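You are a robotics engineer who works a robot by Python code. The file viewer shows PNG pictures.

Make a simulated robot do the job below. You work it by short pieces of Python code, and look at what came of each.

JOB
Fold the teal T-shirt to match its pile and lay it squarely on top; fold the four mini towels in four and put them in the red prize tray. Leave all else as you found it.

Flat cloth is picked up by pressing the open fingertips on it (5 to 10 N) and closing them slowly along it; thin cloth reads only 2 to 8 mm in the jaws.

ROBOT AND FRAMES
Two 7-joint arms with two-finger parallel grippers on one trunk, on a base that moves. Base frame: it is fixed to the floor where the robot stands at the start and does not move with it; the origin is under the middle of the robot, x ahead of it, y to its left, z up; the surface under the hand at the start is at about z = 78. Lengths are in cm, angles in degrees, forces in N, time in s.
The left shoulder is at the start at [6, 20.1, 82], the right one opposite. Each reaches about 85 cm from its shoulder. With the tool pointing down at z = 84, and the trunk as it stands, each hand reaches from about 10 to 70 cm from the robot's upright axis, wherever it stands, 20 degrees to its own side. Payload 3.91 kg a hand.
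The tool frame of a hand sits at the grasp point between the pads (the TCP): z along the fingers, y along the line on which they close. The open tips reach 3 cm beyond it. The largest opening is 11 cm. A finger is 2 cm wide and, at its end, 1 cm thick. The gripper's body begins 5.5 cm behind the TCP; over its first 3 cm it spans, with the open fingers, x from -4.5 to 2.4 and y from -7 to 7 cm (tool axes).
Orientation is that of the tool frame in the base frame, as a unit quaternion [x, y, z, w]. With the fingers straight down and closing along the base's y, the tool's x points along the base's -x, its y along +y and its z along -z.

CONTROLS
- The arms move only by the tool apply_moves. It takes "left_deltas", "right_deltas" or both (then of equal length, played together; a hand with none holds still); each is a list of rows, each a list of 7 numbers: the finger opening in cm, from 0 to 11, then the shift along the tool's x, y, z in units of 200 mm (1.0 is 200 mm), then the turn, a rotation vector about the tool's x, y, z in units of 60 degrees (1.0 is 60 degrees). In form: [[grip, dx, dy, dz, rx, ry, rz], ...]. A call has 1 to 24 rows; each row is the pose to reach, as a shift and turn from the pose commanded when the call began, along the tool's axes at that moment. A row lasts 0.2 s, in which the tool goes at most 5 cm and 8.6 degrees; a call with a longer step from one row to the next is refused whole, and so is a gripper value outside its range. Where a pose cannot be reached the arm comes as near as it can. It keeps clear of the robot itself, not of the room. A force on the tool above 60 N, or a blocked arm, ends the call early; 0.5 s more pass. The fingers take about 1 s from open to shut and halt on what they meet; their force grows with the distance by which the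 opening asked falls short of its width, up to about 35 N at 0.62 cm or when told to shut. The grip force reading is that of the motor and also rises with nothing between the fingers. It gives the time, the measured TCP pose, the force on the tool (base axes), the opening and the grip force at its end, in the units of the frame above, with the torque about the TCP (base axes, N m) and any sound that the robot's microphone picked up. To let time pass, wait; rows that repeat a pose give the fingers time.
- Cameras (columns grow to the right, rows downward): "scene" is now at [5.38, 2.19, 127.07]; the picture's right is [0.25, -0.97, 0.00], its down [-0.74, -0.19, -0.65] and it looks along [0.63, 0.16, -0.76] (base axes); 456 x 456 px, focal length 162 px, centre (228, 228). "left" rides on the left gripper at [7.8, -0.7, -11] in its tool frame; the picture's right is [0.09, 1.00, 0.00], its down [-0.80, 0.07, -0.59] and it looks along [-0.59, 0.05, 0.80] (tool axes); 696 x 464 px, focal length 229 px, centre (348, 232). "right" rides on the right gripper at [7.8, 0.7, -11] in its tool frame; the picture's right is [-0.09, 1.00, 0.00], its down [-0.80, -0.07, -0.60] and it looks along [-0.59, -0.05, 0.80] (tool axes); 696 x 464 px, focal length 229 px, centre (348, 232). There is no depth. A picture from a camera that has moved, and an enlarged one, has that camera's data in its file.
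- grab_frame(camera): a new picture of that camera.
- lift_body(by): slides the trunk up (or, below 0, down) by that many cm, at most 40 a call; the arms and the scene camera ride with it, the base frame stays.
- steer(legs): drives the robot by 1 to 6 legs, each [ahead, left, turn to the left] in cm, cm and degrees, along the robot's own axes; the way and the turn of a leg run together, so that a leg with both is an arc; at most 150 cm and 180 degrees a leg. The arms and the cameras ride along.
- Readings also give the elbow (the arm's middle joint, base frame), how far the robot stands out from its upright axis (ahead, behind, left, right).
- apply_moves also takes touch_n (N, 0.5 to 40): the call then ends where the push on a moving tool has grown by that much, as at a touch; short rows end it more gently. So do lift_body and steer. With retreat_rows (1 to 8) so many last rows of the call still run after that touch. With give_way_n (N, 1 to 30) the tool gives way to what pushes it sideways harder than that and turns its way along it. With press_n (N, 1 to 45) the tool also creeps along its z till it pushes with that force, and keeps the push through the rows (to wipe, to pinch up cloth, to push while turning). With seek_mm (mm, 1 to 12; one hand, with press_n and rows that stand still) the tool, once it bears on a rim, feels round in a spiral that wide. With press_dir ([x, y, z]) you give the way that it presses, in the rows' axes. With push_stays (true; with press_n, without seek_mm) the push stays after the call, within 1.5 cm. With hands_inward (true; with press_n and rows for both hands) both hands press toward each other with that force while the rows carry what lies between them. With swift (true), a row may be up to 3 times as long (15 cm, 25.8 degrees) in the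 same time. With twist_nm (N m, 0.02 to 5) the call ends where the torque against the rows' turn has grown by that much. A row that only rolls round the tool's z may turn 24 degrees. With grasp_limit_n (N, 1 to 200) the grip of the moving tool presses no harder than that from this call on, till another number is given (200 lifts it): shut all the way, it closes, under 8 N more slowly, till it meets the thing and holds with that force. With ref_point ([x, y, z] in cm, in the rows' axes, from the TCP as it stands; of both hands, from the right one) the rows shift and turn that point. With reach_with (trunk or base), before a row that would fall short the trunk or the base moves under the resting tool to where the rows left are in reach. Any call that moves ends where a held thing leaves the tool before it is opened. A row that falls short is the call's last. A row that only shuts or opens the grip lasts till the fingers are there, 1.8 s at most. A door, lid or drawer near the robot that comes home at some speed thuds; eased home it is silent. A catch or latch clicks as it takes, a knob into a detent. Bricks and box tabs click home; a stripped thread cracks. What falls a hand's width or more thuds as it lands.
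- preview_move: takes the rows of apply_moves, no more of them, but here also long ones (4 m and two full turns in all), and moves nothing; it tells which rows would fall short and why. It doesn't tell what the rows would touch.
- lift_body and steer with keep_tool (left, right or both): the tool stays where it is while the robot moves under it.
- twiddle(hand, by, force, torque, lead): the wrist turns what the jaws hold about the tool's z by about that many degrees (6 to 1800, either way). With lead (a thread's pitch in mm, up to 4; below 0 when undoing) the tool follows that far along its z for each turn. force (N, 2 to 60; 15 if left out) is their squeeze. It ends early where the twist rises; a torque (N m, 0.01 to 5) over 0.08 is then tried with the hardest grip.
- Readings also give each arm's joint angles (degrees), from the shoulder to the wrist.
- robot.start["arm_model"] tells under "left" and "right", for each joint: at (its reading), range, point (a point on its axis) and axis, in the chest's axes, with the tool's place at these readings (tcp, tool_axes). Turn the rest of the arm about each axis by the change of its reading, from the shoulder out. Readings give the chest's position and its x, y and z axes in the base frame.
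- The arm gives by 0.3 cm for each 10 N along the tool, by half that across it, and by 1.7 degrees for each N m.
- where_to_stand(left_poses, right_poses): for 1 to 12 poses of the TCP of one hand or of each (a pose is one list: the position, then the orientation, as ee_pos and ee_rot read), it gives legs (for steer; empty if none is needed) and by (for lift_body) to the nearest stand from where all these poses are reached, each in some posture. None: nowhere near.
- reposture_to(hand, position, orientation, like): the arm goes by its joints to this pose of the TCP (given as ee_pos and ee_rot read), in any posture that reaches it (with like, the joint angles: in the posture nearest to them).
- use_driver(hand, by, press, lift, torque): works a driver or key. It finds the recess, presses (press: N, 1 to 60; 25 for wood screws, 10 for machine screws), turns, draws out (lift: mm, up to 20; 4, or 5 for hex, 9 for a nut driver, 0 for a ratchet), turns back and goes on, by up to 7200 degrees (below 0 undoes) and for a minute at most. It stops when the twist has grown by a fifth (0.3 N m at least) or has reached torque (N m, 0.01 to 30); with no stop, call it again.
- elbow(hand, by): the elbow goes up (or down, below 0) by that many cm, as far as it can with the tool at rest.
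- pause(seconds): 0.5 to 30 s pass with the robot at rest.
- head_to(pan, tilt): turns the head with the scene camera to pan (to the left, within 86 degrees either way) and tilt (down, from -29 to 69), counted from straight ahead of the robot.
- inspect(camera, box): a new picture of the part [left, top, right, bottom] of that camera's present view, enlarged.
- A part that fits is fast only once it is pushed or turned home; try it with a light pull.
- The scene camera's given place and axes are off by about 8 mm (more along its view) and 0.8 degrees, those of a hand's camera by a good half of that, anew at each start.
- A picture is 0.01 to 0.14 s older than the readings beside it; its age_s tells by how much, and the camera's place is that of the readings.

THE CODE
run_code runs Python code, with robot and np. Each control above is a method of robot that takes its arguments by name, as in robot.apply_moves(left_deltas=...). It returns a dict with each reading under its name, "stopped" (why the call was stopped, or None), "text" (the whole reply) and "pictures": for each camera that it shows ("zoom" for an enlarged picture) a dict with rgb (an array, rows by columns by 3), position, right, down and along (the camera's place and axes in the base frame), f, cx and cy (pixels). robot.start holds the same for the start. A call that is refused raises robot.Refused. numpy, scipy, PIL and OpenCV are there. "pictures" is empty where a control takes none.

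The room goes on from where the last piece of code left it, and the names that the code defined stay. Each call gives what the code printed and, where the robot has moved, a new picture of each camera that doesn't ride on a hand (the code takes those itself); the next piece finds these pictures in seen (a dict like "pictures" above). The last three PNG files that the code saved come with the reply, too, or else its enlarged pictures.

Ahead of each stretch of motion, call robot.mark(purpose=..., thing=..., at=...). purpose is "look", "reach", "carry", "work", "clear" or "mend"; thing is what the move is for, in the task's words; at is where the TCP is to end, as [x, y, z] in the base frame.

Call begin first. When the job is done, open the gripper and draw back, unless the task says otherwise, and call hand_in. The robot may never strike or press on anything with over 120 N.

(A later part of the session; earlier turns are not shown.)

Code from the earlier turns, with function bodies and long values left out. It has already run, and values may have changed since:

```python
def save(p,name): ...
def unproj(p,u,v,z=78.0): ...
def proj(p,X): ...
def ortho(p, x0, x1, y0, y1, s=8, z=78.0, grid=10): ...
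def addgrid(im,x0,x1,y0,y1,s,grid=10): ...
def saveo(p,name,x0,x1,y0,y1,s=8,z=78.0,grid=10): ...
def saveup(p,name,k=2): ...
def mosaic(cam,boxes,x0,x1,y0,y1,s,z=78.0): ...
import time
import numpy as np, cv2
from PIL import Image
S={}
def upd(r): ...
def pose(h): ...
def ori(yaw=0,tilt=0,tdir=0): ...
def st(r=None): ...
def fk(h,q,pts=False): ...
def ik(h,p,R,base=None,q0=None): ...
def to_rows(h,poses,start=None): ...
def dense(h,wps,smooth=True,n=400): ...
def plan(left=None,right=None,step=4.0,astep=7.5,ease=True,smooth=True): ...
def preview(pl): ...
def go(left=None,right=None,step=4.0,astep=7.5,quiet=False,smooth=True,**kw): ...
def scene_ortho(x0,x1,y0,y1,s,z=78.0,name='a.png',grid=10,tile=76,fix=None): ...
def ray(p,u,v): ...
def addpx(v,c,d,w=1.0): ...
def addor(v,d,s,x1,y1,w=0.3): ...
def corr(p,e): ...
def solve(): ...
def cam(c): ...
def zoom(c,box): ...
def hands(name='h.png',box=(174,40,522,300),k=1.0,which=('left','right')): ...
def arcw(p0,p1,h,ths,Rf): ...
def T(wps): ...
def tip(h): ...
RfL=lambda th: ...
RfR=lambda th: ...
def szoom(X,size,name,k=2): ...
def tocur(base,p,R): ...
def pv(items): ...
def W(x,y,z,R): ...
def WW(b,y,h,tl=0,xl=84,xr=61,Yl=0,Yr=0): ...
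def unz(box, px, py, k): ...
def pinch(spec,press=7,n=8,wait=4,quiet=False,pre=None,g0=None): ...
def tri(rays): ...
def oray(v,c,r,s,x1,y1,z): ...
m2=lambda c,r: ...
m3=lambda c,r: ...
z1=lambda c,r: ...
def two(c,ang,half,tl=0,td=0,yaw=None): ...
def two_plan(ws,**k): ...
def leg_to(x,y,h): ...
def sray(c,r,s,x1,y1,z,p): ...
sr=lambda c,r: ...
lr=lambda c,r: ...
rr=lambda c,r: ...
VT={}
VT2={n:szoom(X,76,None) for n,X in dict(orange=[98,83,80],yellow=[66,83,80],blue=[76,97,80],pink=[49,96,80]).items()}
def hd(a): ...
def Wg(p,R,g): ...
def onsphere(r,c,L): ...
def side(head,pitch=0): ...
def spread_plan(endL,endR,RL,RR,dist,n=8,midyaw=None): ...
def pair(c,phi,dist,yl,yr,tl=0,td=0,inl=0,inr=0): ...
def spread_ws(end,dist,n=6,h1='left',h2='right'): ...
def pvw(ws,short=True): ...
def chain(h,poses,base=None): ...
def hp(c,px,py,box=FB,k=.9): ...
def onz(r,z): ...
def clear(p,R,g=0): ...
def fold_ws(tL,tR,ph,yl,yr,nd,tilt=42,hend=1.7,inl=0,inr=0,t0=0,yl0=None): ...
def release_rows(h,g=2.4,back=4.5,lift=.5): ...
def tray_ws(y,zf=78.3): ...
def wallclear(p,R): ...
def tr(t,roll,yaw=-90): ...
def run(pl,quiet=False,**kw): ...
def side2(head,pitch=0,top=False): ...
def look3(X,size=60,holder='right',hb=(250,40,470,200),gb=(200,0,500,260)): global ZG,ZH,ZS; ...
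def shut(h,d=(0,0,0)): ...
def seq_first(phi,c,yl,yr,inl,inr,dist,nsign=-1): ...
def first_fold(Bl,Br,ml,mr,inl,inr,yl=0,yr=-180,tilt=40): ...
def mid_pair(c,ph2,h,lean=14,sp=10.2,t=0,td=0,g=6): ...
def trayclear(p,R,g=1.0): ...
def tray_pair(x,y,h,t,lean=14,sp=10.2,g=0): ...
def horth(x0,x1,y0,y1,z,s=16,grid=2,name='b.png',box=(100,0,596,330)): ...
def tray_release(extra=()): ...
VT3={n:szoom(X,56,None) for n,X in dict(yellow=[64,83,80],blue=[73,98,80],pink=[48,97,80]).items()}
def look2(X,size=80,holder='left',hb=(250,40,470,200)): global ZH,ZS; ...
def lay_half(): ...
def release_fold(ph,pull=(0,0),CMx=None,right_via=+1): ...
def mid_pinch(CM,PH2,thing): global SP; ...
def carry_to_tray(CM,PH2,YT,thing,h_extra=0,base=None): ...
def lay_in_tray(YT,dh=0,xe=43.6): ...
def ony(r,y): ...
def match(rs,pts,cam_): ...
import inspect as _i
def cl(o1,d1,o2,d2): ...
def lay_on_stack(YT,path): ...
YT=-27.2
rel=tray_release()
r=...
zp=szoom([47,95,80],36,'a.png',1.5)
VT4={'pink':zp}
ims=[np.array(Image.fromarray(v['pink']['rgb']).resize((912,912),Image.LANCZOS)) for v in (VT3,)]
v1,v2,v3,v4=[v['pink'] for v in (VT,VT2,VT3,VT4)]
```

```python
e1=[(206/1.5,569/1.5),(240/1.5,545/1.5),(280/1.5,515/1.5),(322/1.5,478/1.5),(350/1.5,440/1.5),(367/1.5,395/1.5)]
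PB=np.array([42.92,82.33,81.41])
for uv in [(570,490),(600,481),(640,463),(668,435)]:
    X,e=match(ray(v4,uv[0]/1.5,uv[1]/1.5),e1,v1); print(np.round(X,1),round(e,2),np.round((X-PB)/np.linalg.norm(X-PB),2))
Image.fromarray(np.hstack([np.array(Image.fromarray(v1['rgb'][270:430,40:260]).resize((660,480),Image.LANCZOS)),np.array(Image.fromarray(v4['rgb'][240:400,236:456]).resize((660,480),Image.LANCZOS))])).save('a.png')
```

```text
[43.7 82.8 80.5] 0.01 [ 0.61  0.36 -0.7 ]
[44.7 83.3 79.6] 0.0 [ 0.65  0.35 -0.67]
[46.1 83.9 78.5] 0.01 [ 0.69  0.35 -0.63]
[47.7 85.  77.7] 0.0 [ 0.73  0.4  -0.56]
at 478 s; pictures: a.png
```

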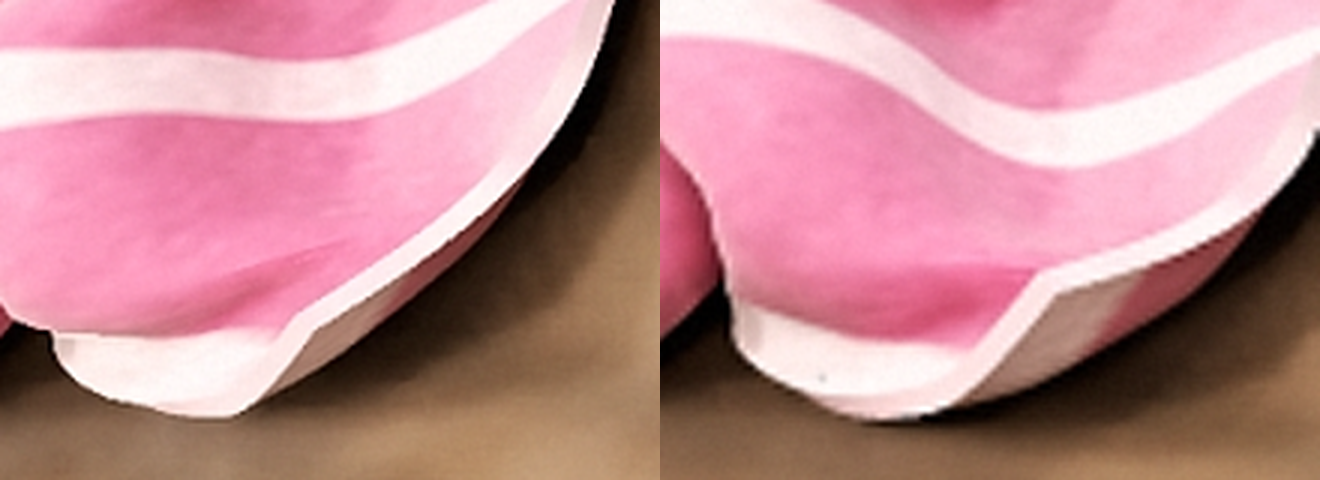

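```python
robot.mark(purpose='reach',thing='pink mini towel: its free corner',at=[42.9,82,82])
r=upd(robot.steer(legs=[leg_to(9,47,0)])); st(r)
v5=szoom([44,86,80],26,'a.png',1.5)
print(S.get('left joints'),[k for k in S])
```

```text
L [48.4 42.3 98. ] yaw -90 z [ 0.41 -0.24 -0.88] op 2.62 gf 0.2 F [0.2, 0.3, 0.4] el [27.2, 55.2, 143.5]
R [48.2 31.1 97.9] yaw 90 z [ 0.41  0.24 -0.88] op 2.59 gf 0.1 F [-0.2, 0.2, 0.0] el [28.4, 20.7, 144.6]
t 481.5 base [9.09, 47.2, -0.3] chest z 114.27
None ['stopped', 't', 'left_ee_pos', 'left_ee_rot', 'left_force', 'left_ft_torque', 'left_opening', 'left_finger_force', 'left_joint angles', 'left_elbow', 'right_ee_pos', 'right_ee_rot', 'right_force', 'right_ft_torque', 'right_opening', 'right_finger_force', 'right_joint angles', 'right_elbow', 'trunk travel left (down, up)', 'robot x, y, heading', 'stands out', 'chest position', 'chest axes', 'head pan, tilt', 'arm_model', "left joints allow a turn about the tool's z of", "right joints allow a turn about the tool's z of", 'right hand out of reach, approached as far as the arm can', 'left_mean force', 'right_mean force', 'stopped in row 13 (left hand)']
at 481 s; pictures: scene, a.png
```

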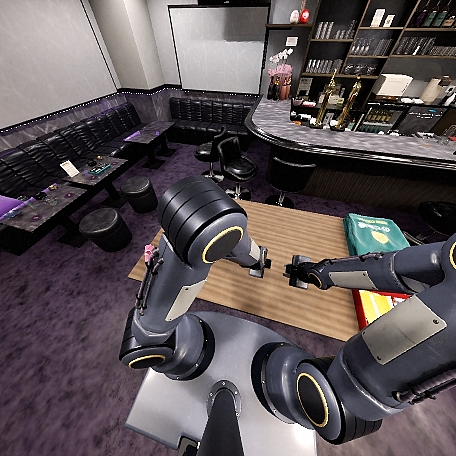

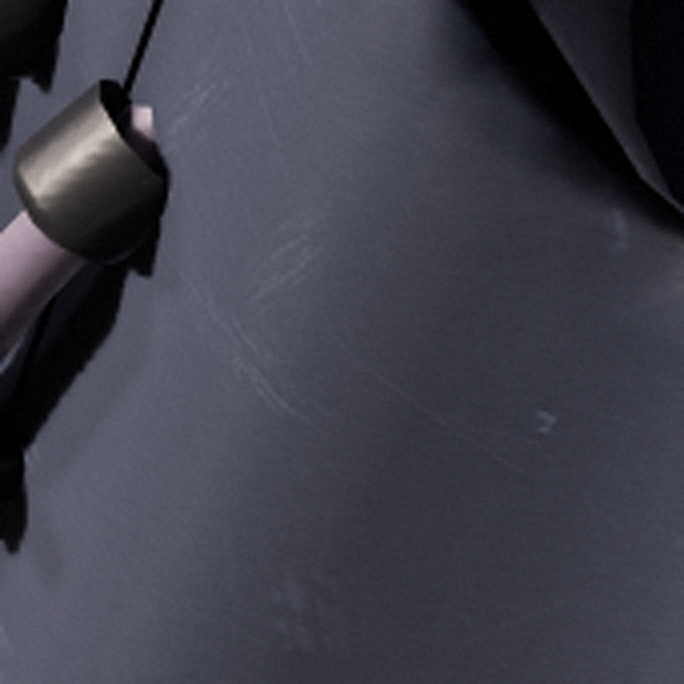

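```python
RP=ori(-16,33,74); zt=RP.as_matrix()[:,2]; print(zt,RP.as_matrix()[:,1])
pre=PB-4.0*zt
wl=[Wg([48,60,93],ori(-55,20,50),3.2),Wg(pre-4*zt+[0.5,-1,0],ori(-22,31,72),3.5),Wg(pre,RP,3.5)]
pl=plan(left=wl,step=4,astep=7); print(len(pl['left']))
r=preview(pl)
r2=robot.preview_move(left_deltas=to_rows('left',[Wg(pre,RP,3.5),Wg(PB+2.2*zt,RP,3.5)])); print(r2['text'])
print(S['left_joint angles'])
```

```text
[ 0.15012286  0.52354064 -0.83867057] [0.23116894 0.80618189 0.54463904]
14
14 rows: every row is in reach
every row is in reach
[-60.5, 46.4, -27.5, 121.8, 44.0, -0.1, -97.9]
at 481 s; pictures: scene
```

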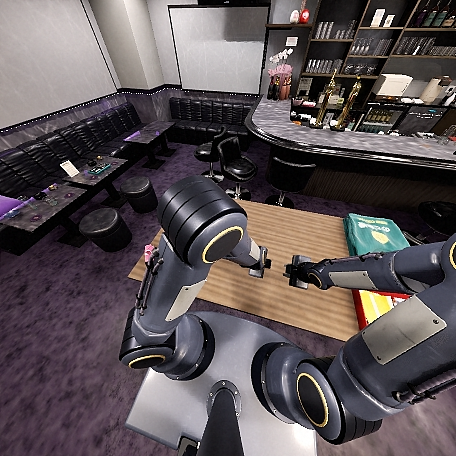

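```python
r=run(pl)
ZH=zoom('left',(230,60,470,220)); 
im=ZH['rgb'].copy()
import cv2
uv,_=proj(ZH,[PB,PB+2.2*zt]); print(uv)
for p in uv: cv2.circle(im,(int(p[0]),int(p[1])),5,(0,255,0),1)
Image.fromarray(im).save('b.png')
v5=szoom([44,86,80],26,'a.png',1.5)
```

```text
L [41.9 78.7 87.2] yaw -16 z [ 0.15  0.52 -0.84] op 3.54 gf 0.0 F [0.3, -0.2, 0.2] el [41.2, 59.3, 134.3]
R [48.2 31.2 97.9] yaw 90 z [ 0.41  0.24 -0.88] op 2.59 gf 0.0 F [-0.4, 0.2, 0.1] el [28.4, 20.7, 144.6]
t 485.2 base [9.09, 47.2, -0.3] chest z 114.26
  > left joints allow a turn about the tool's z of: [260.0, -270.0]
[[353.9510462  345.18618573]
 [353.26511556 316.09058283]]
at 485 s; pictures: scene, b.png, a.png
```

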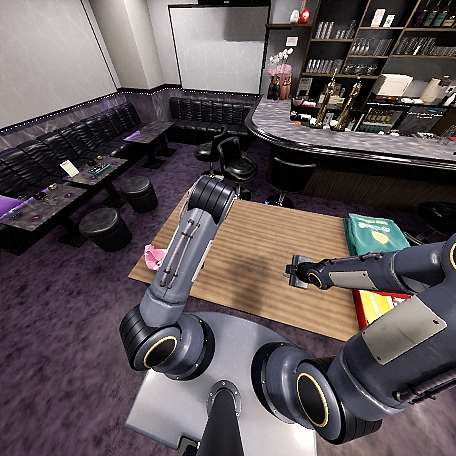

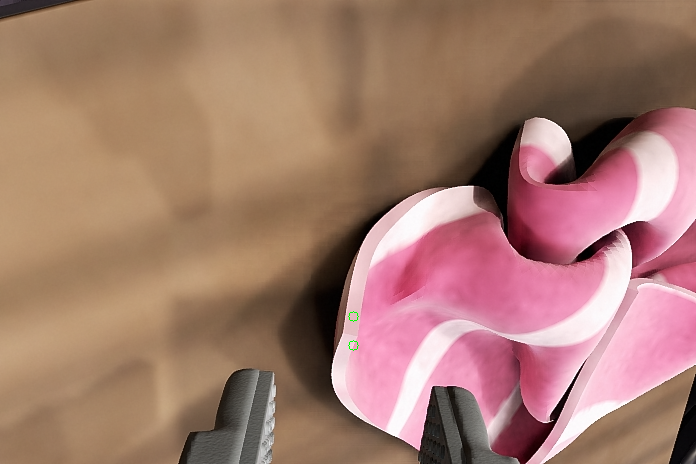

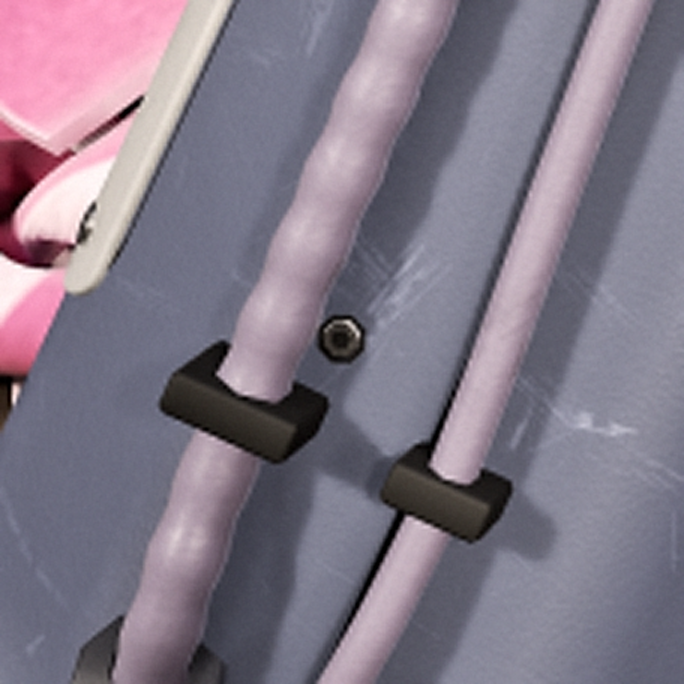

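```python
ZH=zoom('left',(300,125,420,205)); im=ZH['rgb'].copy()
uv,_=proj(ZH,[PB,PB+2.2*zt,[41.55,84.75,78.8],[44.7,83.3,79.6],[46.1,83.9,78.5]]); print(uv)
for p in uv: cv2.circle(im,(int(p[0]),int(p[1])),5,(0,255,0),1)
Image.fromarray(im).save('b.png')
```

```text
[[301.90209241 313.37237145]
 [300.53023113 255.18116567]
 [327.09220651 107.19822455]
 [303.84438665 338.71692901]
 [307.53239031 365.95163228]]
at 485 s; pictures: b.png
```

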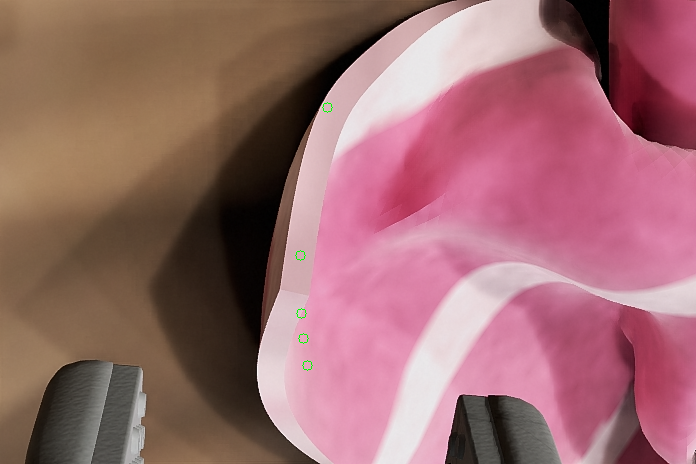

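```python
X,e=tri([ray(v4,543/1.5,495/1.5),ray(v1,206/1.5,569/1.5),ray(ZH,294,293),ray(ZH,294,293)]); print(X,e)
tg=X+2.15*zt; tg[2]=max(tg[2],79.55); print(tg, clear(*W(*tg,RP)[:2]))
robot.mark(purpose='reach',thing='pink mini towel: its free corner',at=[float(v) for v in tg-3*zt])
r=go(left=[Wg(X-1.2*zt,RP,2.8),Wg(tg,RP,2.3)],step=1.5,quiet=True)
st(r)
save(zoom('left',(280,110,440,216)),'a.png')
r=shut('left')
save(zoom('left',(280,110,440,216)),'b.png')
```

```text
[42.88260337 82.50201225 81.12233502] 0.16364598300825844
[43.20536753 83.62762463 79.55      ] (np.float64(4.7), np.float64(1.2))
L [42.7 82.  82.1] yaw -16 z [ 0.14  0.53 -0.84] op 2.43 gf 0.2 F [0.2, 0.1, 0.2] el [45.5, 64.5, 129.2]
R [48.2 31.2 97.9] yaw 90 z [ 0.41  0.24 -0.88] op 2.59 gf 0.0 F [-0.2, 0.0, 0.0] el [28.5, 20.7, 144.6]
t 486.8 base [9.09, 47.2, -0.3] chest z 114.31
  > left joints allow a turn about the tool's z of: [250.0, -330.0]
L [42.8 82.1 82. ] yaw -16 z [ 0.14  0.53 -0.84] op 0.27 gf 34.9 F [0.2, -0.2, 0.0] el [45.5, 64.4, 129.1]
R [48.2 31.2 97.9] yaw 90 z [ 0.41  0.24 -0.88] op 2.59 gf 0.1 F [-0.2, 0.0, 0.1] el [28.4, 20.7, 144.6]
t 488.6 base [9.09, 47.2, -0.3] chest z 114.28
  > left joints allow a turn about the tool's z of: [250.0, -330.0]
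at 489 s; pictures: scene, a.png, b.png
```

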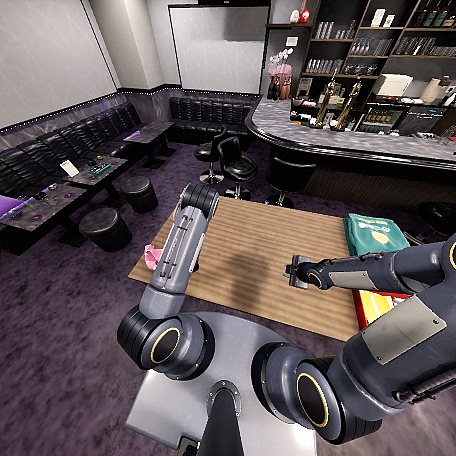

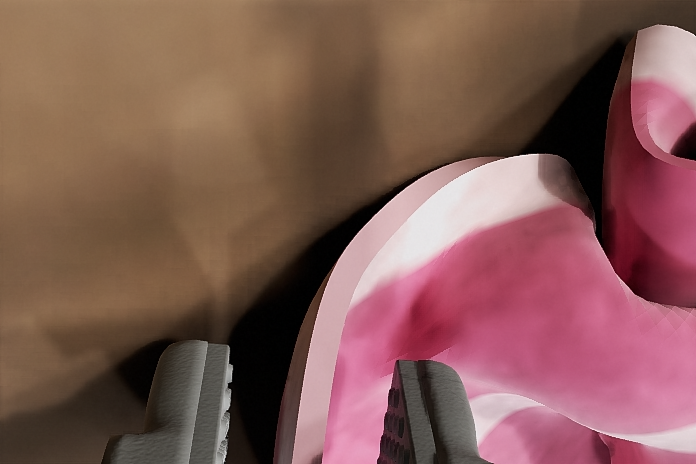

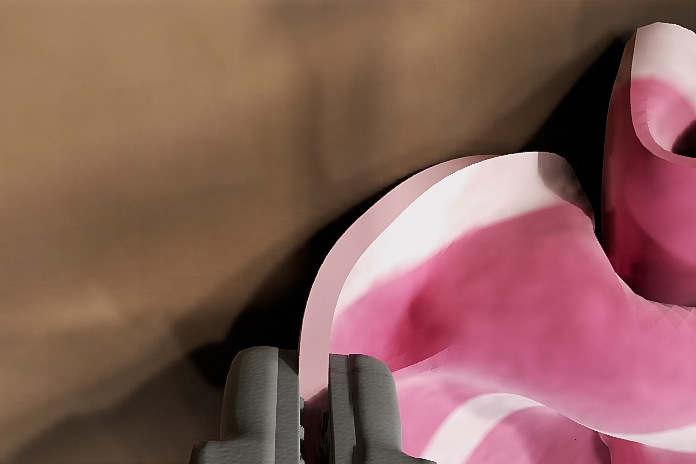

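```python
t0=tip('left')
wl=[W(*(t0+[0.5,-2,7]),ori(-14,27,74)),W(47,73,102,ori(-8,12,74)),W(52,61,116,ori(-2,2,74)),W(55,52,121,ori(0))]
wr=[Wg([50,30,100],ori(84,48,68),3),Wg([50,30,102],ori(78,70,78),3.2)]
pl=plan(left=wl,right=wr,step=3.2,astep=6); print(len(pl['left'])); r=preview(pl)
if 'every row' in r['text']:
    robot.mark(purpose='work',thing='pink mini towel: lift by a corner so that it hangs open',at=[55,52,124])
    r=run(pl); time.sleep(1.5)
    look3([55,52,101],80,holder='left',gb=(150,0,550,300))
```

```text
Traceback (most recent call last):
  File "code163", line 4, in <module>
    pl=plan(left=wl,right=wr,step=3.2,astep=6); print(len(pl['left'])); r=preview(pl)
AssertionError
at 489 s; pictures: none, as the robot has not moved
```

```python
tr=tip('right')
wr=[Wg(tr+[0.1,-.1,0.8],ori(89,31,35),2.7),Wg([49.6,30.3,98],ori(86,42,55),2.9),Wg([50,30,100.5],ori(82,58,70),3.1),Wg([50,30,102],ori(78,70,78),3.2)]
pl=plan(left=wl,right=wr,step=3.2,astep=6); print(len(pl['left'])); r=preview(pl)
if 'every row' in r['text']:
    robot.mark(purpose='work',thing='pink mini towel: lift by a corner so that it hangs open',at=[55,52,124])
    r=run(pl); time.sleep(1.5)
    look3([55,52,101],80,holder='left',gb=(150,0,550,300))
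```

```text
19
19 rows: every row is in reach
L [ 54.8  52.  124.1] yaw 0 z [ 0.  0. -1.] op 0.26 gf 35.5 F [-0.2, 0.0, 0.0] el [24.1, 47.0, 139.8]
R [ 49.3  27.1 103. ] yaw 78 z [ 0.2   0.92 -0.34] op 3.2 gf 0.0 F [-0.4, 0.0, 0.1] el [18.0, -6.7, 113.7]
t 493.5 base [9.09, 47.2, -0.3] chest z 114.25
  > left joints allow a turn about the tool's z of: [190.0, -190.0]
  > right joints allow a turn about the tool's z of: [320.0, -120.0]
at 495 s; pictures: scene, a.png, b.png, c.png
```

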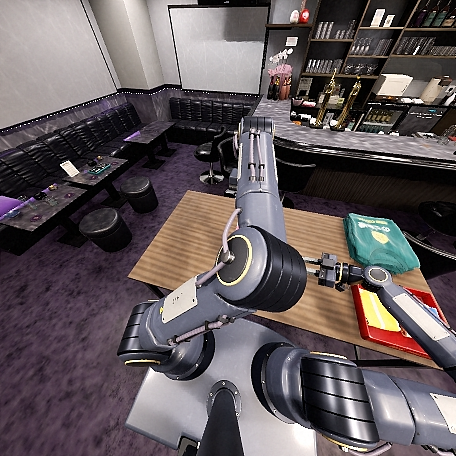

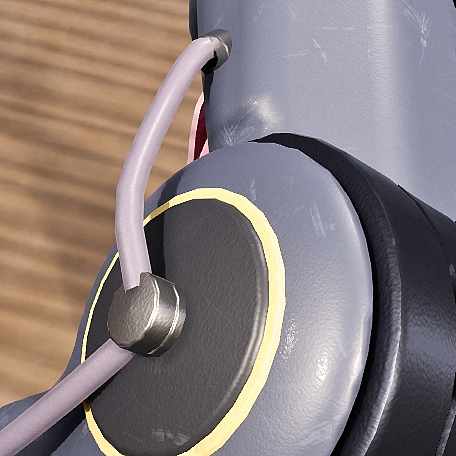

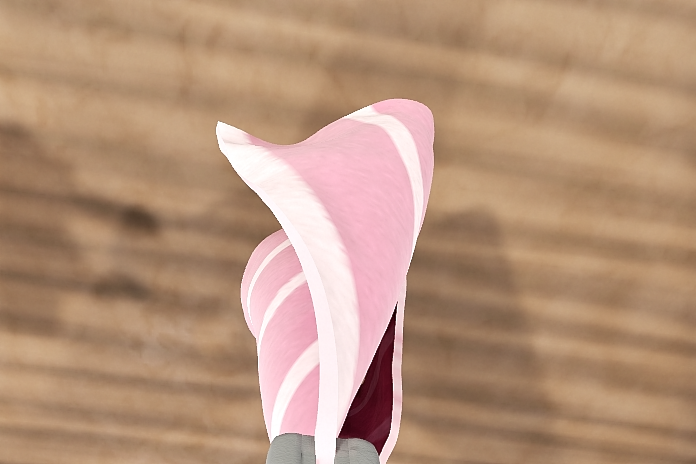

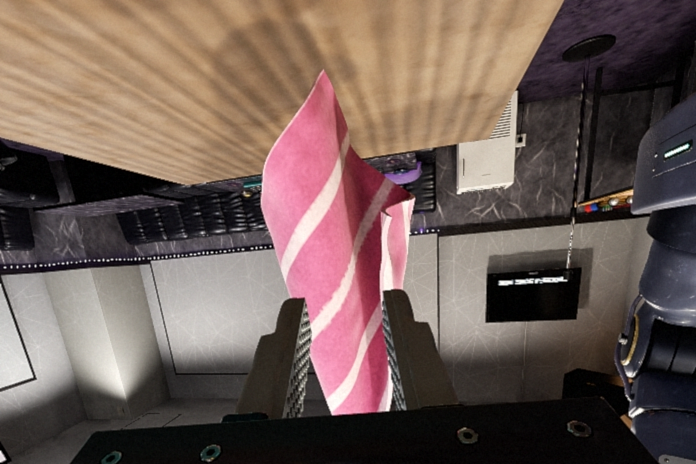

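```python
ZH=zoom('left',(250,40,470,200)); ZG=zoom('right',(310,90,460,190)); save(ZH,'b.png'); save(ZG,'c.png')
pr=cam('right'); Image.fromarray(pr['rgb'][::-1,::-1]).save('a.png')
```

```text
at 499 s; pictures: b.png, c.png, a.png
```

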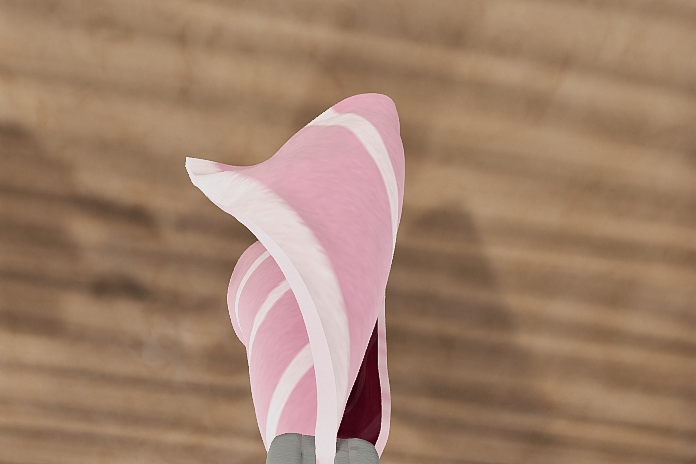

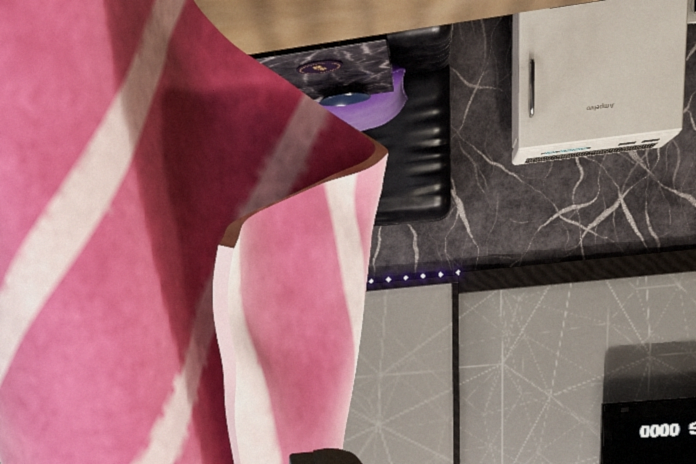

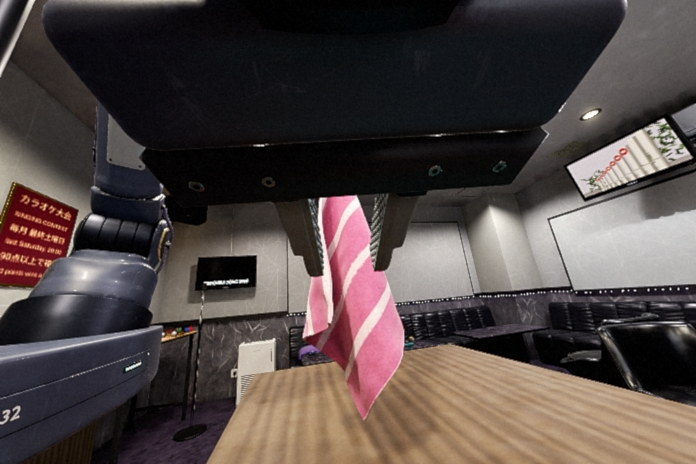

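```python
X,e=tri([ray(ZH,187,161),ray(ZG,226,246)]); print(X,e,np.linalg.norm(X-tip('left')))
# vertical edge above the corner, and the lower edge
eL=[(187,163),(195,180),(215,203),(245,228),(270,258),(290,295),(305,335)]
for uv in[(222,300),(225,360),(230,420)]:
    print('edge up',np.round(match(ray(ZG,*uv),eL,ZH)[0],1))
eB=[(188,158),(215,163),(245,167),(268,158),(300,128),(335,103),(375,94),(397,108)]
for uv in[(245,218),(290,197),(340,178),(382,155)]:
    Y,e=match(ray(ZG,*uv),eB,ZH); print('edge low',np.round(Y,1),round(e,2))
ZH2=zoom('left',(250,40,470,200)); ZG2=zoom('right',(310,90,460,190)); save(ZH2,'b.png'); save(ZG2,'c.png')
```

```text
[51.84759421 45.06451658 96.75194393] 0.4214980668531206 25.476551627756475
edge up [52.8 46.5 98.1]
edge up [53.  47.3 99.8]
edge up [ 53.1  48.3 101.7]
edge low [51.5 45.1 96.1] 0.17
edge low [51.  49.2 95.2] 0.01
edge low [49.7 50.6 94.7] 0.02
edge low [48.5 52.4 93.9] 0.01
at 503 s; pictures: b.png, c.png
```

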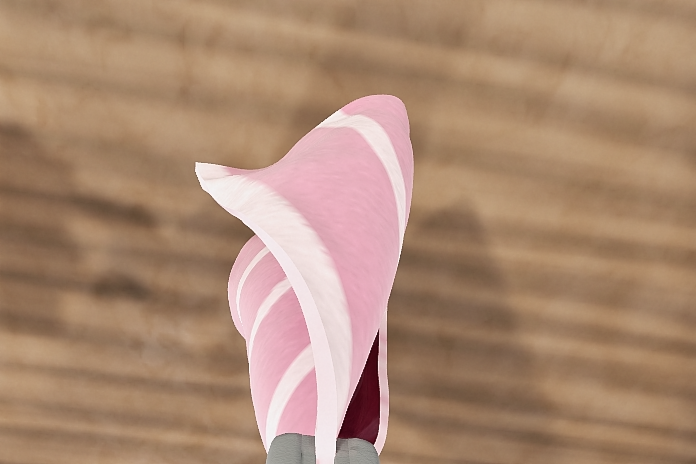

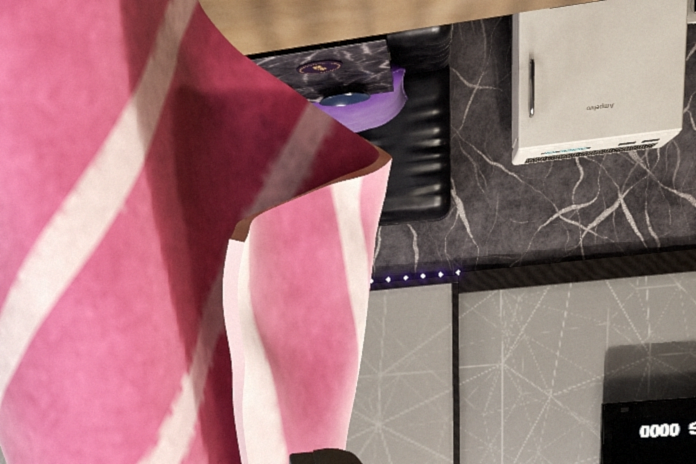

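```python
X,e=tri([ray(ZH2,196,165),ray(ZG2,238,239)]); print(X,e)
XC=(X+np.array([51.85,45.06,96.75]))/2
RG=side2(88,5); zg=RG.as_matrix()[:,2]
pre=XC-3.2*zg+[0,0,.8]
pl=plan(right=[Wg(pre,RG,3.2)],step=3,astep=6); r=preview(pl)
r2=robot.preview_move(right_deltas=to_rows('right',[Wg(pre,RG,3.2),Wg(pre+5.6*zg,RG,3)])); print(r2['text'])
if 'every row' in r['text']:
    robot.mark(purpose='reach',thing='pink mini towel: the neighbouring corner',at=[float(v) for v in XC-.6*zg+[0,0,.8]])
    r=run(pl)
    ZH=zoom('left',(250,40,470,200)); ZG=zoom('right',(250,70,470,220)); save(ZH,'b.png'); save(ZG,'c.png')
```

```text
[51.793571   45.5310632  96.58937245] 0.211316632479192
6 rows: every row is in reach
every row is in reach
L [ 54.7  52.  124.1] yaw 0 z [ 0. -0. -1.] op 0.26 gf 35.0 F [-0.4, 0.3, -0.1] el [24.0, 47.0, 139.9]
R [51.6 39.2 98.1] yaw 88 z [ 0.03  1.   -0.08] op 3.2 gf 0.0 F [0.2, 0.0, 0.1] el [27.6, -1.8, 102.1]
t 505.7 base [9.09, 47.2, -0.3] chest z 114.25
  > right joints allow a turn about the tool's z of: [330.0, -100.0]
at 506 s; pictures: scene, b.png, c.png
```

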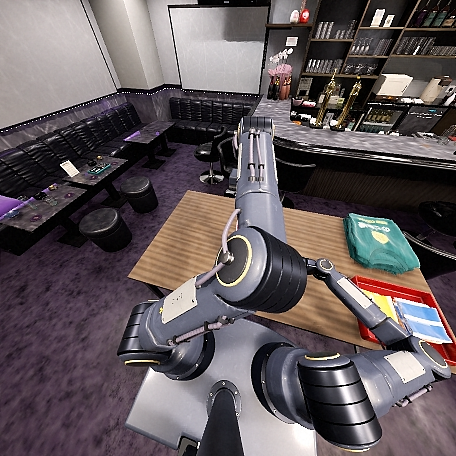

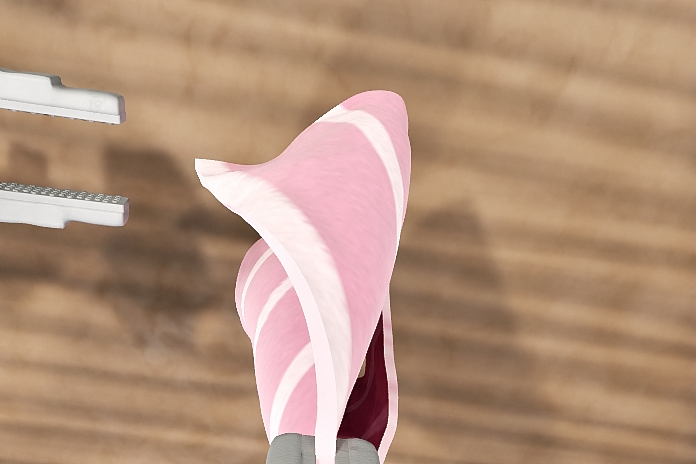

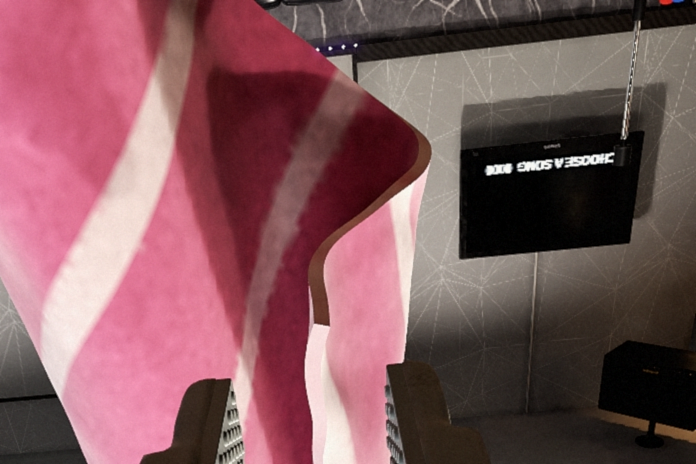

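```python
X,e=tri([ray(ZH,196,162),ray(ZG,321,325)]); print(X,e)
tg=X+2.3*zg+[0,0,.7]
r=go(right=[Wg(tg,RG,2.8)],step=1.8,quiet=True)
r=shut('right')
ZH=zoom('left',(250,40,470,200)); ZG=zoom('right',(250,70,470,220)); save(ZH,'b.png'); save(ZG,'c.png')
print(np.linalg.norm(tip('left')-tip('right')),S['left_joint angles'],S['right_joint angles'])
```

```text
[51.59917629 45.37878188 96.85305711] 0.1420508313210566
L [ 54.7  52.  124.1] yaw 0 z [ 0. -0. -1.] op 0.26 gf 34.8 F [-0.3, 0.1, 0.0] el [24.0, 47.0, 139.8]
R [51.5 44.7 97.6] yaw 88 z [ 0.04  1.   -0.09] op 0.26 gf 35.4 F [-0.3, -0.1, 0.1] el [31.0, 0.1, 101.6]
t 509.3 base [9.09, 47.2, -0.3] chest z 114.25
  > right joints allow a turn about the tool's z of: [340.0, -100.0]
24.316962858717854 [-72.1, 59.6, -94.9, 74.4, 41.6, 98.7, -9.7] [60.9, 94.6, 68.3, 107.2, -28.4, 36.4, -88.8]
at 510 s; pictures: scene, b.png, c.png
```

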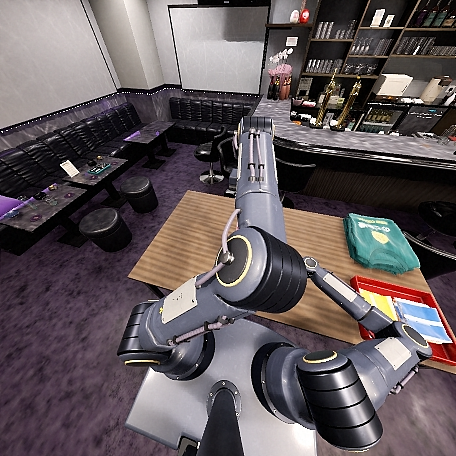

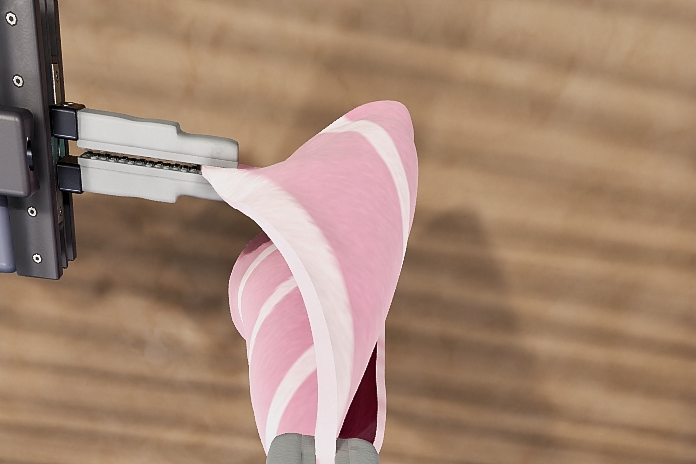

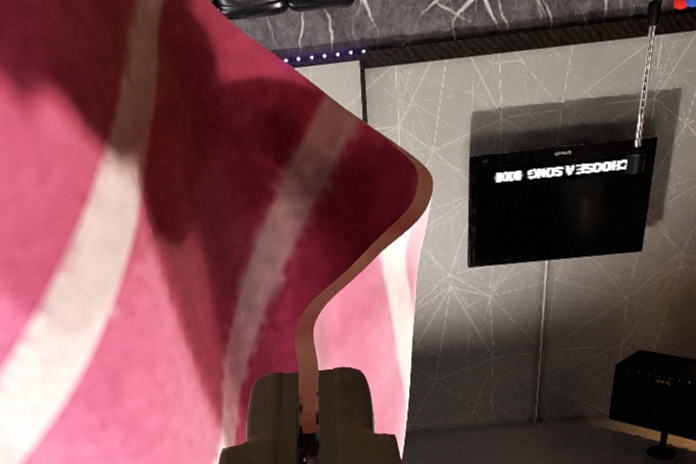

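```python
PHI=64; N=PHI-90; YL=0; YR=0; INL=22; INR=20; DIST=24.3
for PHI,C3 in[(64,np.array([57,43,0.])),(70,np.array([57,43,0.])),(58,np.array([57,43,0.]))]:
    sq=seq_first(PHI,C3[:2],YL,YR,INL,INR,DIST)
    ws=spread_ws(sq[0],DIST)
    print(PHI); pvw(ws+sq[1:])
```

```text
64
every row is in reach
70
every row is in reach
58
every row is in reach
at 510 s; pictures: scene
```

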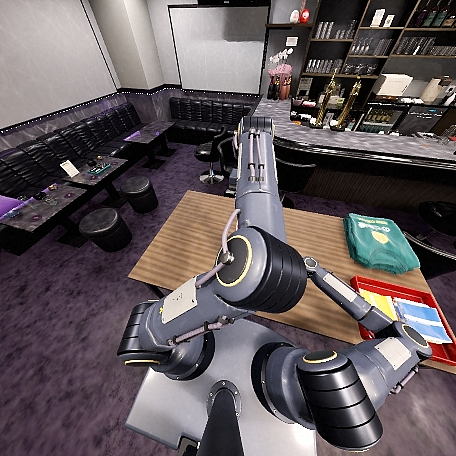

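```python
PHI=64; N=PHI-90; C3=np.array([57,43,0.])
end=pair(C3+hd(N)*-6.5+[0,0,78+28.7],PHI,DIST,YL,YR,-5,N,INL,INR)
ws=spread_ws(end,DIST)
bump=[.6,1.6,2.6,2.8,1.8,0]
ws=[tuple((w[0]+[0,0,b],)+tuple(w[1:]) for w in ww) for ww,b in zip(ws,bump)]
for a,b in ws: print(np.round(a[0]+3*a[1].as_matrix()[:,2],1),np.round(b[0]+3*b[1].as_matrix()[:,2],1))
pl=two_plan(ws,step=2.5,astep=6); print(len(pl['left'])); r=preview(pl)
if 'every row' in r['text']:
    robot.mark(purpose='work',thing='pink mini towel: spread it between the hands',at=[float(v) for v in end[1][0]])
    r=run(pl); time.sleep(1)
    szoom([52,45,93],80,'a.png',1.5); hands('b.png',box=(100,0,596,330),k=.8)
```

```text
[ 55.3  53.2 120.4] [50.4 45.1 98.4]
[ 55.9  54.7 119.5] [ 49.1  42.4 100.4]
[ 56.4  56.  117.9] [ 47.9  39.7 103.2]
[ 56.7  56.8 115.1] [ 46.9  37.5 105.6]
[ 56.7  57.1 111.1] [ 46.3  36.  106.7]
[ 56.5  56.8 106.7] [ 45.8  34.9 106.7]
13
13 rows: every row is in reach
L [ 57.2  57.8 109.5] yaw 64 z [-0.24 -0.29 -0.92] op 0.26 gf 35.6 F [-0.6, 0.0, 0.7] el [34.8, 50.5, 136.1]
R [ 45.7  33.8 109.4] yaw 64 z [ 0.08  0.35 -0.94] op 0.26 gf 35.3 F [-0.2, 0.0, -0.1] el [22.2, 8.3, 141.4]
t 513.3 base [9.09, 47.2, -0.3] chest z 114.19
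  > left joints allow a turn about the tool's z of: [290.0, -140.0]
  > right joints allow a turn about the tool's z of: [220.0, -180.0]
at 515 s; pictures: scene, a.png, b.png
```

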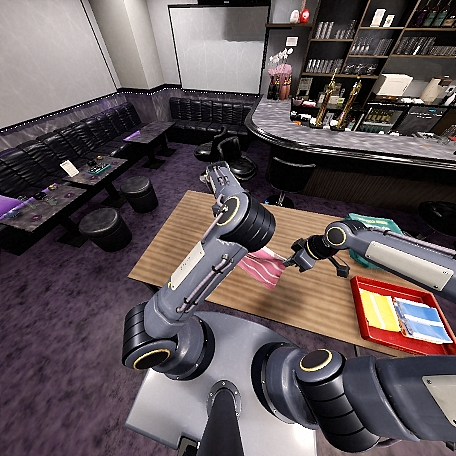

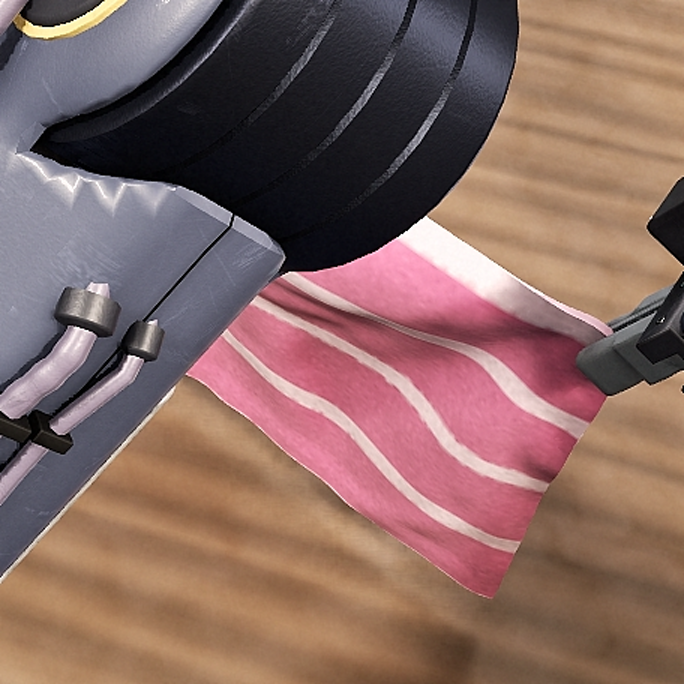

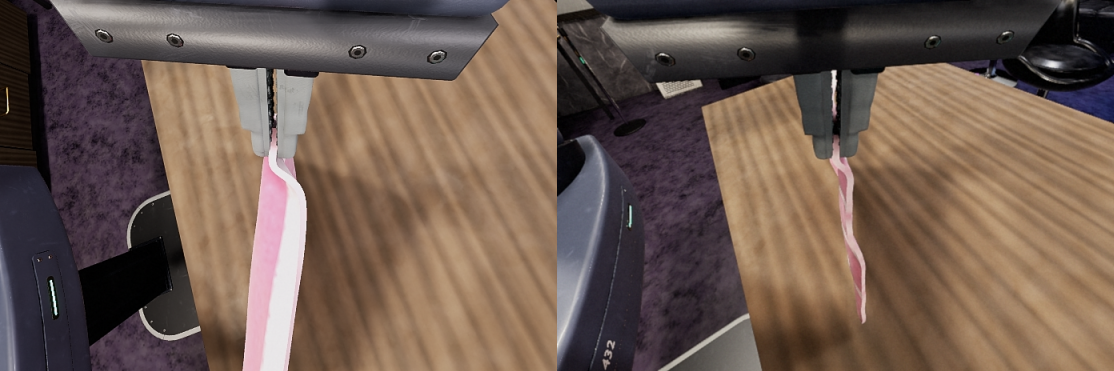

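```python
ws=[pair(C3+hd(N)*s+[0,0,78+h],PHI,DIST,YL,YR,t,N,INL,INR) for s,h,t in[(-3.5,25.8,-6),(2.5,23.8,-6),(8.5,21,-3),(13,17.5,1),(15.5,14.3,4)]]
pl=two_plan(ws,step=2.2,astep=6); r=preview(pl)
if 'every row' in r['text']:
    robot.mark(purpose='work',thing='pink mini towel: lay its lower half flat',at=[float(v) for v in ws[-1][1][0]])
    r=run(pl); time.sleep(.5)
    scene_ortho(42,88,18,66,14,z=78.35,grid=5); hands('b.png',box=(100,0,596,330),k=.8)
```

```text
14 rows: every row is in reach
L [76.7 48.1 95.1] yaw 64 z [-0.1  -0.37 -0.92] op 0.26 gf 35.1 F [-0.5, 0.2, 0.5] el [47.5, 57.8, 117.6]
R [65.  24.4 95.2] yaw 64 z [ 0.21  0.28 -0.94] op 0.26 gf 34.7 F [-0.3, 0.2, -0.3] el [36.1, 4.9, 128.4]
t 520.0 base [9.09, 47.2, -0.3] chest z 114.21
  > left joints allow a turn about the tool's z of: [240.0, -100.0]
  > right joints allow a turn about the tool's z of: [290.0, -140.0]
at 520 s; pictures: scene, a.png, b.png
```

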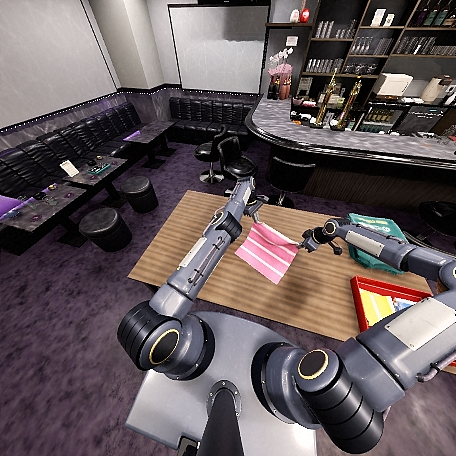

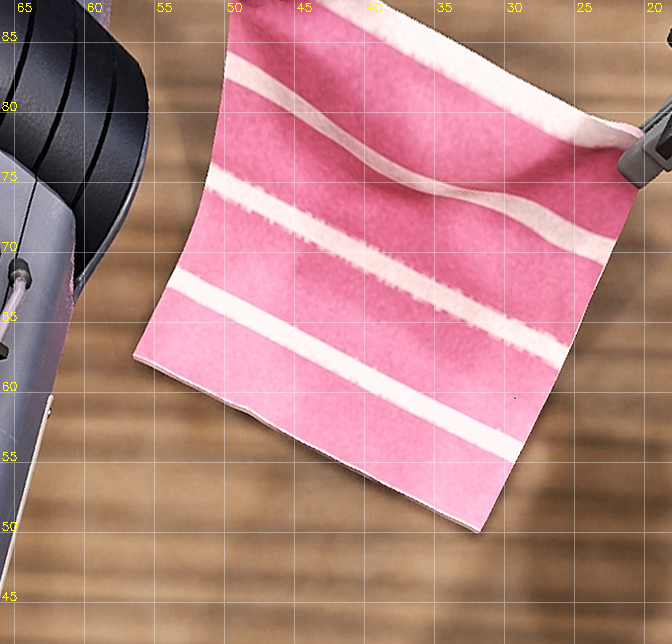

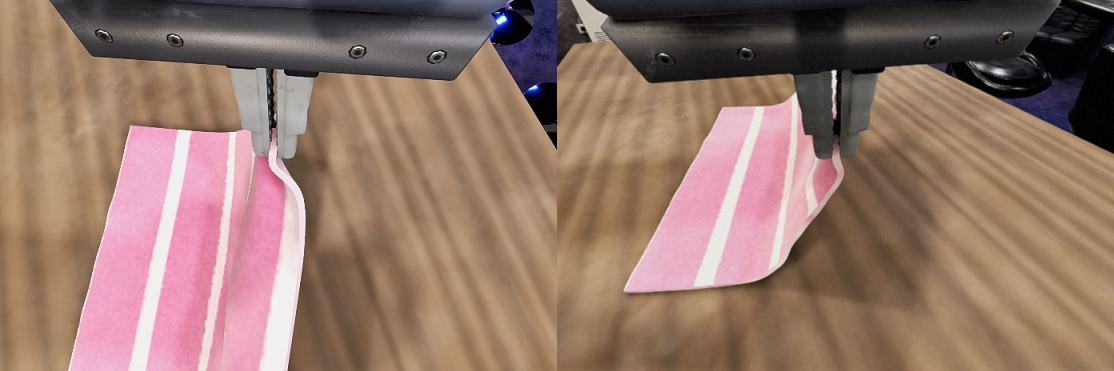

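```python
pl=first_fold((62.6,56.5),(50.0,31.8),(1.7,1.5),(1.65,1.65),20,18,yl=0,yr=0)
r=preview(pl)
if 'every row' in r['text']:
    robot.mark(purpose='work',thing='pink mini towel: first fold',at=[float(v) for v in pl['right'][-1][0]])
    r=run(pl)
    print(tip('left'),tip('right'))
    hands('b.png',box=(180,50,530,283),k=.9)
    scene_ortho(42,82,18,66,14,78.5,grid=5)
```

```text
L 27.7 dist 24.4 62.97289610149125
[(np.float64(1.9), np.float64(1.0)), (np.float64(2.6), np.float64(1.0))]
14 rows: every row is in reach
L [62.  56.  81.9] yaw 64 z [ 0.39 -0.58 -0.72] op 0.26 gf 34.8 F [-0.3, 0.0, 0.5] el [45.1, 54.4, 123.6]
R [50.1 32.6 81.8] yaw 63 z [ 0.69 -0.   -0.73] op 0.26 gf 35.1 F [-0.2, 0.0, 0.0] el [43.1, 41.7, 125.8]
t 524.7 base [9.09, 47.2, -0.3] chest z 114.32
  > left joints allow a turn about the tool's z of: [0.0, -300.0]
  > right joints allow a turn about the tool's z of: [360.0, 0.0]
[63.14548841 54.23156926 79.77727632] [52.20245428 32.56558563 79.66145127]
at 525 s; pictures: scene, b.png, a.png
```

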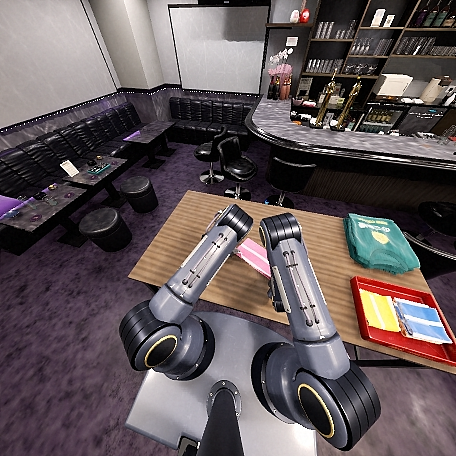

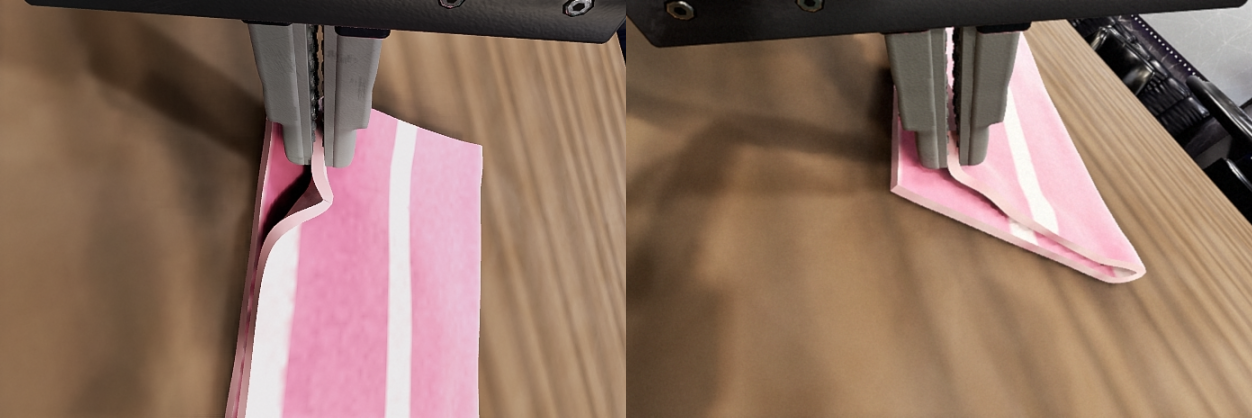

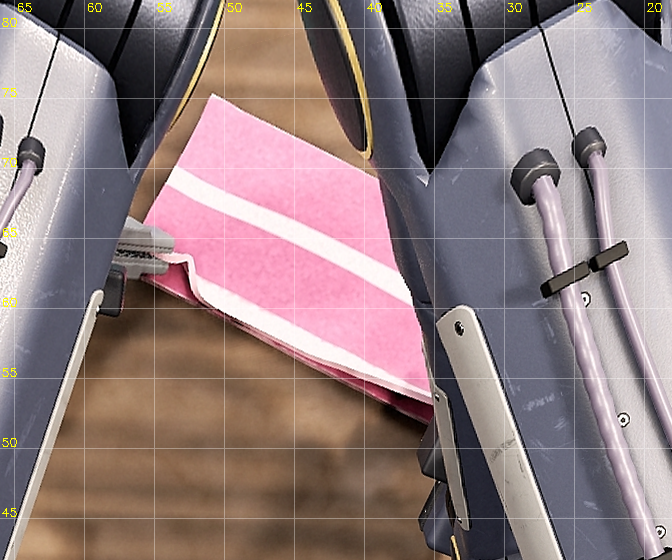

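```python
print(S['left_joint angles'],S['right_joint angles'])
ph=62.97; n_=hd(ph-90); u_=hd(ph)
CM=np.array([56.3,44.15])+6.9*n_[:2]+0.7*u_[:2]; PH2=ph+90
rel=release_fold(ph,(0.3,0.7))
a0,b0=tip('left'),tip('right')
w1=pair([(a0[0]+b0[0])/2+0.5,(a0[1]+b0[1])/2-0.3,86],ph+10,23.5,-20,0,26,ph-90,16,15)
w2=pair([CM[0]-1.5,CM[1]+.7,89],ph+50,20,-100,0,8,ph-90,12,15)
w3=mid_pair(CM,PH2,5.5,14)
w1=tuple(w[:2]+(3.5,) for w in w1); w2=tuple(w[:2]+(5,) for w in w2)
r=preview(rel)
pvw([(rel['left'][-1],rel['right'][-1]),w1,w2,w3])
```

```text
[-26.6, 82.5, -49.3, 98.6, 120.0, 61.2, -35.1] [-32.6, 80.4, -28.9, 129.3, 9.9, -59.0, -50.6]
7 rows: every row is in reach
every row is in reach
at 525 s; pictures: scene
```

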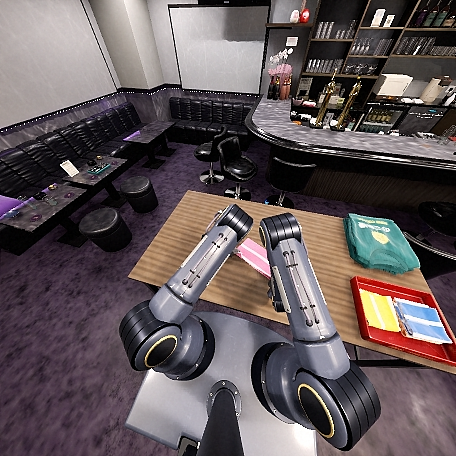

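```python
robot.mark(purpose='clear',thing='pink mini towel: let go of the corners',at=[float(v) for v in rel['right'][-1][0]])
r=run(rel,quiet=True)
robot.mark(purpose='reach',thing='pink mini towel: middle of the strip',at=[float(v) for v in w3[1][0]])
pl=two_plan([w1,w2,w3],step=3,astep=7)
r=preview(pl)
if 'every row' in r['text']:
    r=run(pl)
    horth(45,81,22,62,78.8,s=15)
    hands('c.png',box=(100,0,596,330),k=.7)
    print(S['left_joint angles'],S['right_joint angles'])
```

```text
16 rows: every row is in reach
L [57.6 44.4 86.4] yaw -27 z [ 0.22 -0.11 -0.97] op 5.95 gf 0.1 F [-0.2, 0.2, 0.3] el [31.1, 40.8, 128.0]
R [68.  39.  86.5] yaw 153 z [-0.21  0.11 -0.97] op 6.02 gf 0.1 F [-0.2, -0.2, -0.3] el [47.8, 23.5, 120.9]
t 531.5 base [9.09, 47.2, -0.3] chest z 114.34
  > left joints allow a turn about the tool's z of: [230.0, -220.0]
  > right joints allow a turn about the tool's z of: [290.0, -50.0]
[-61.3, 83.5, -54.7, 95.9, 78.7, 36.6, -54.8] [1.3, 77.7, 20.0, 51.1, -33.6, 70.9, -129.4]
at 532 s; pictures: scene, b.png, c.png
```

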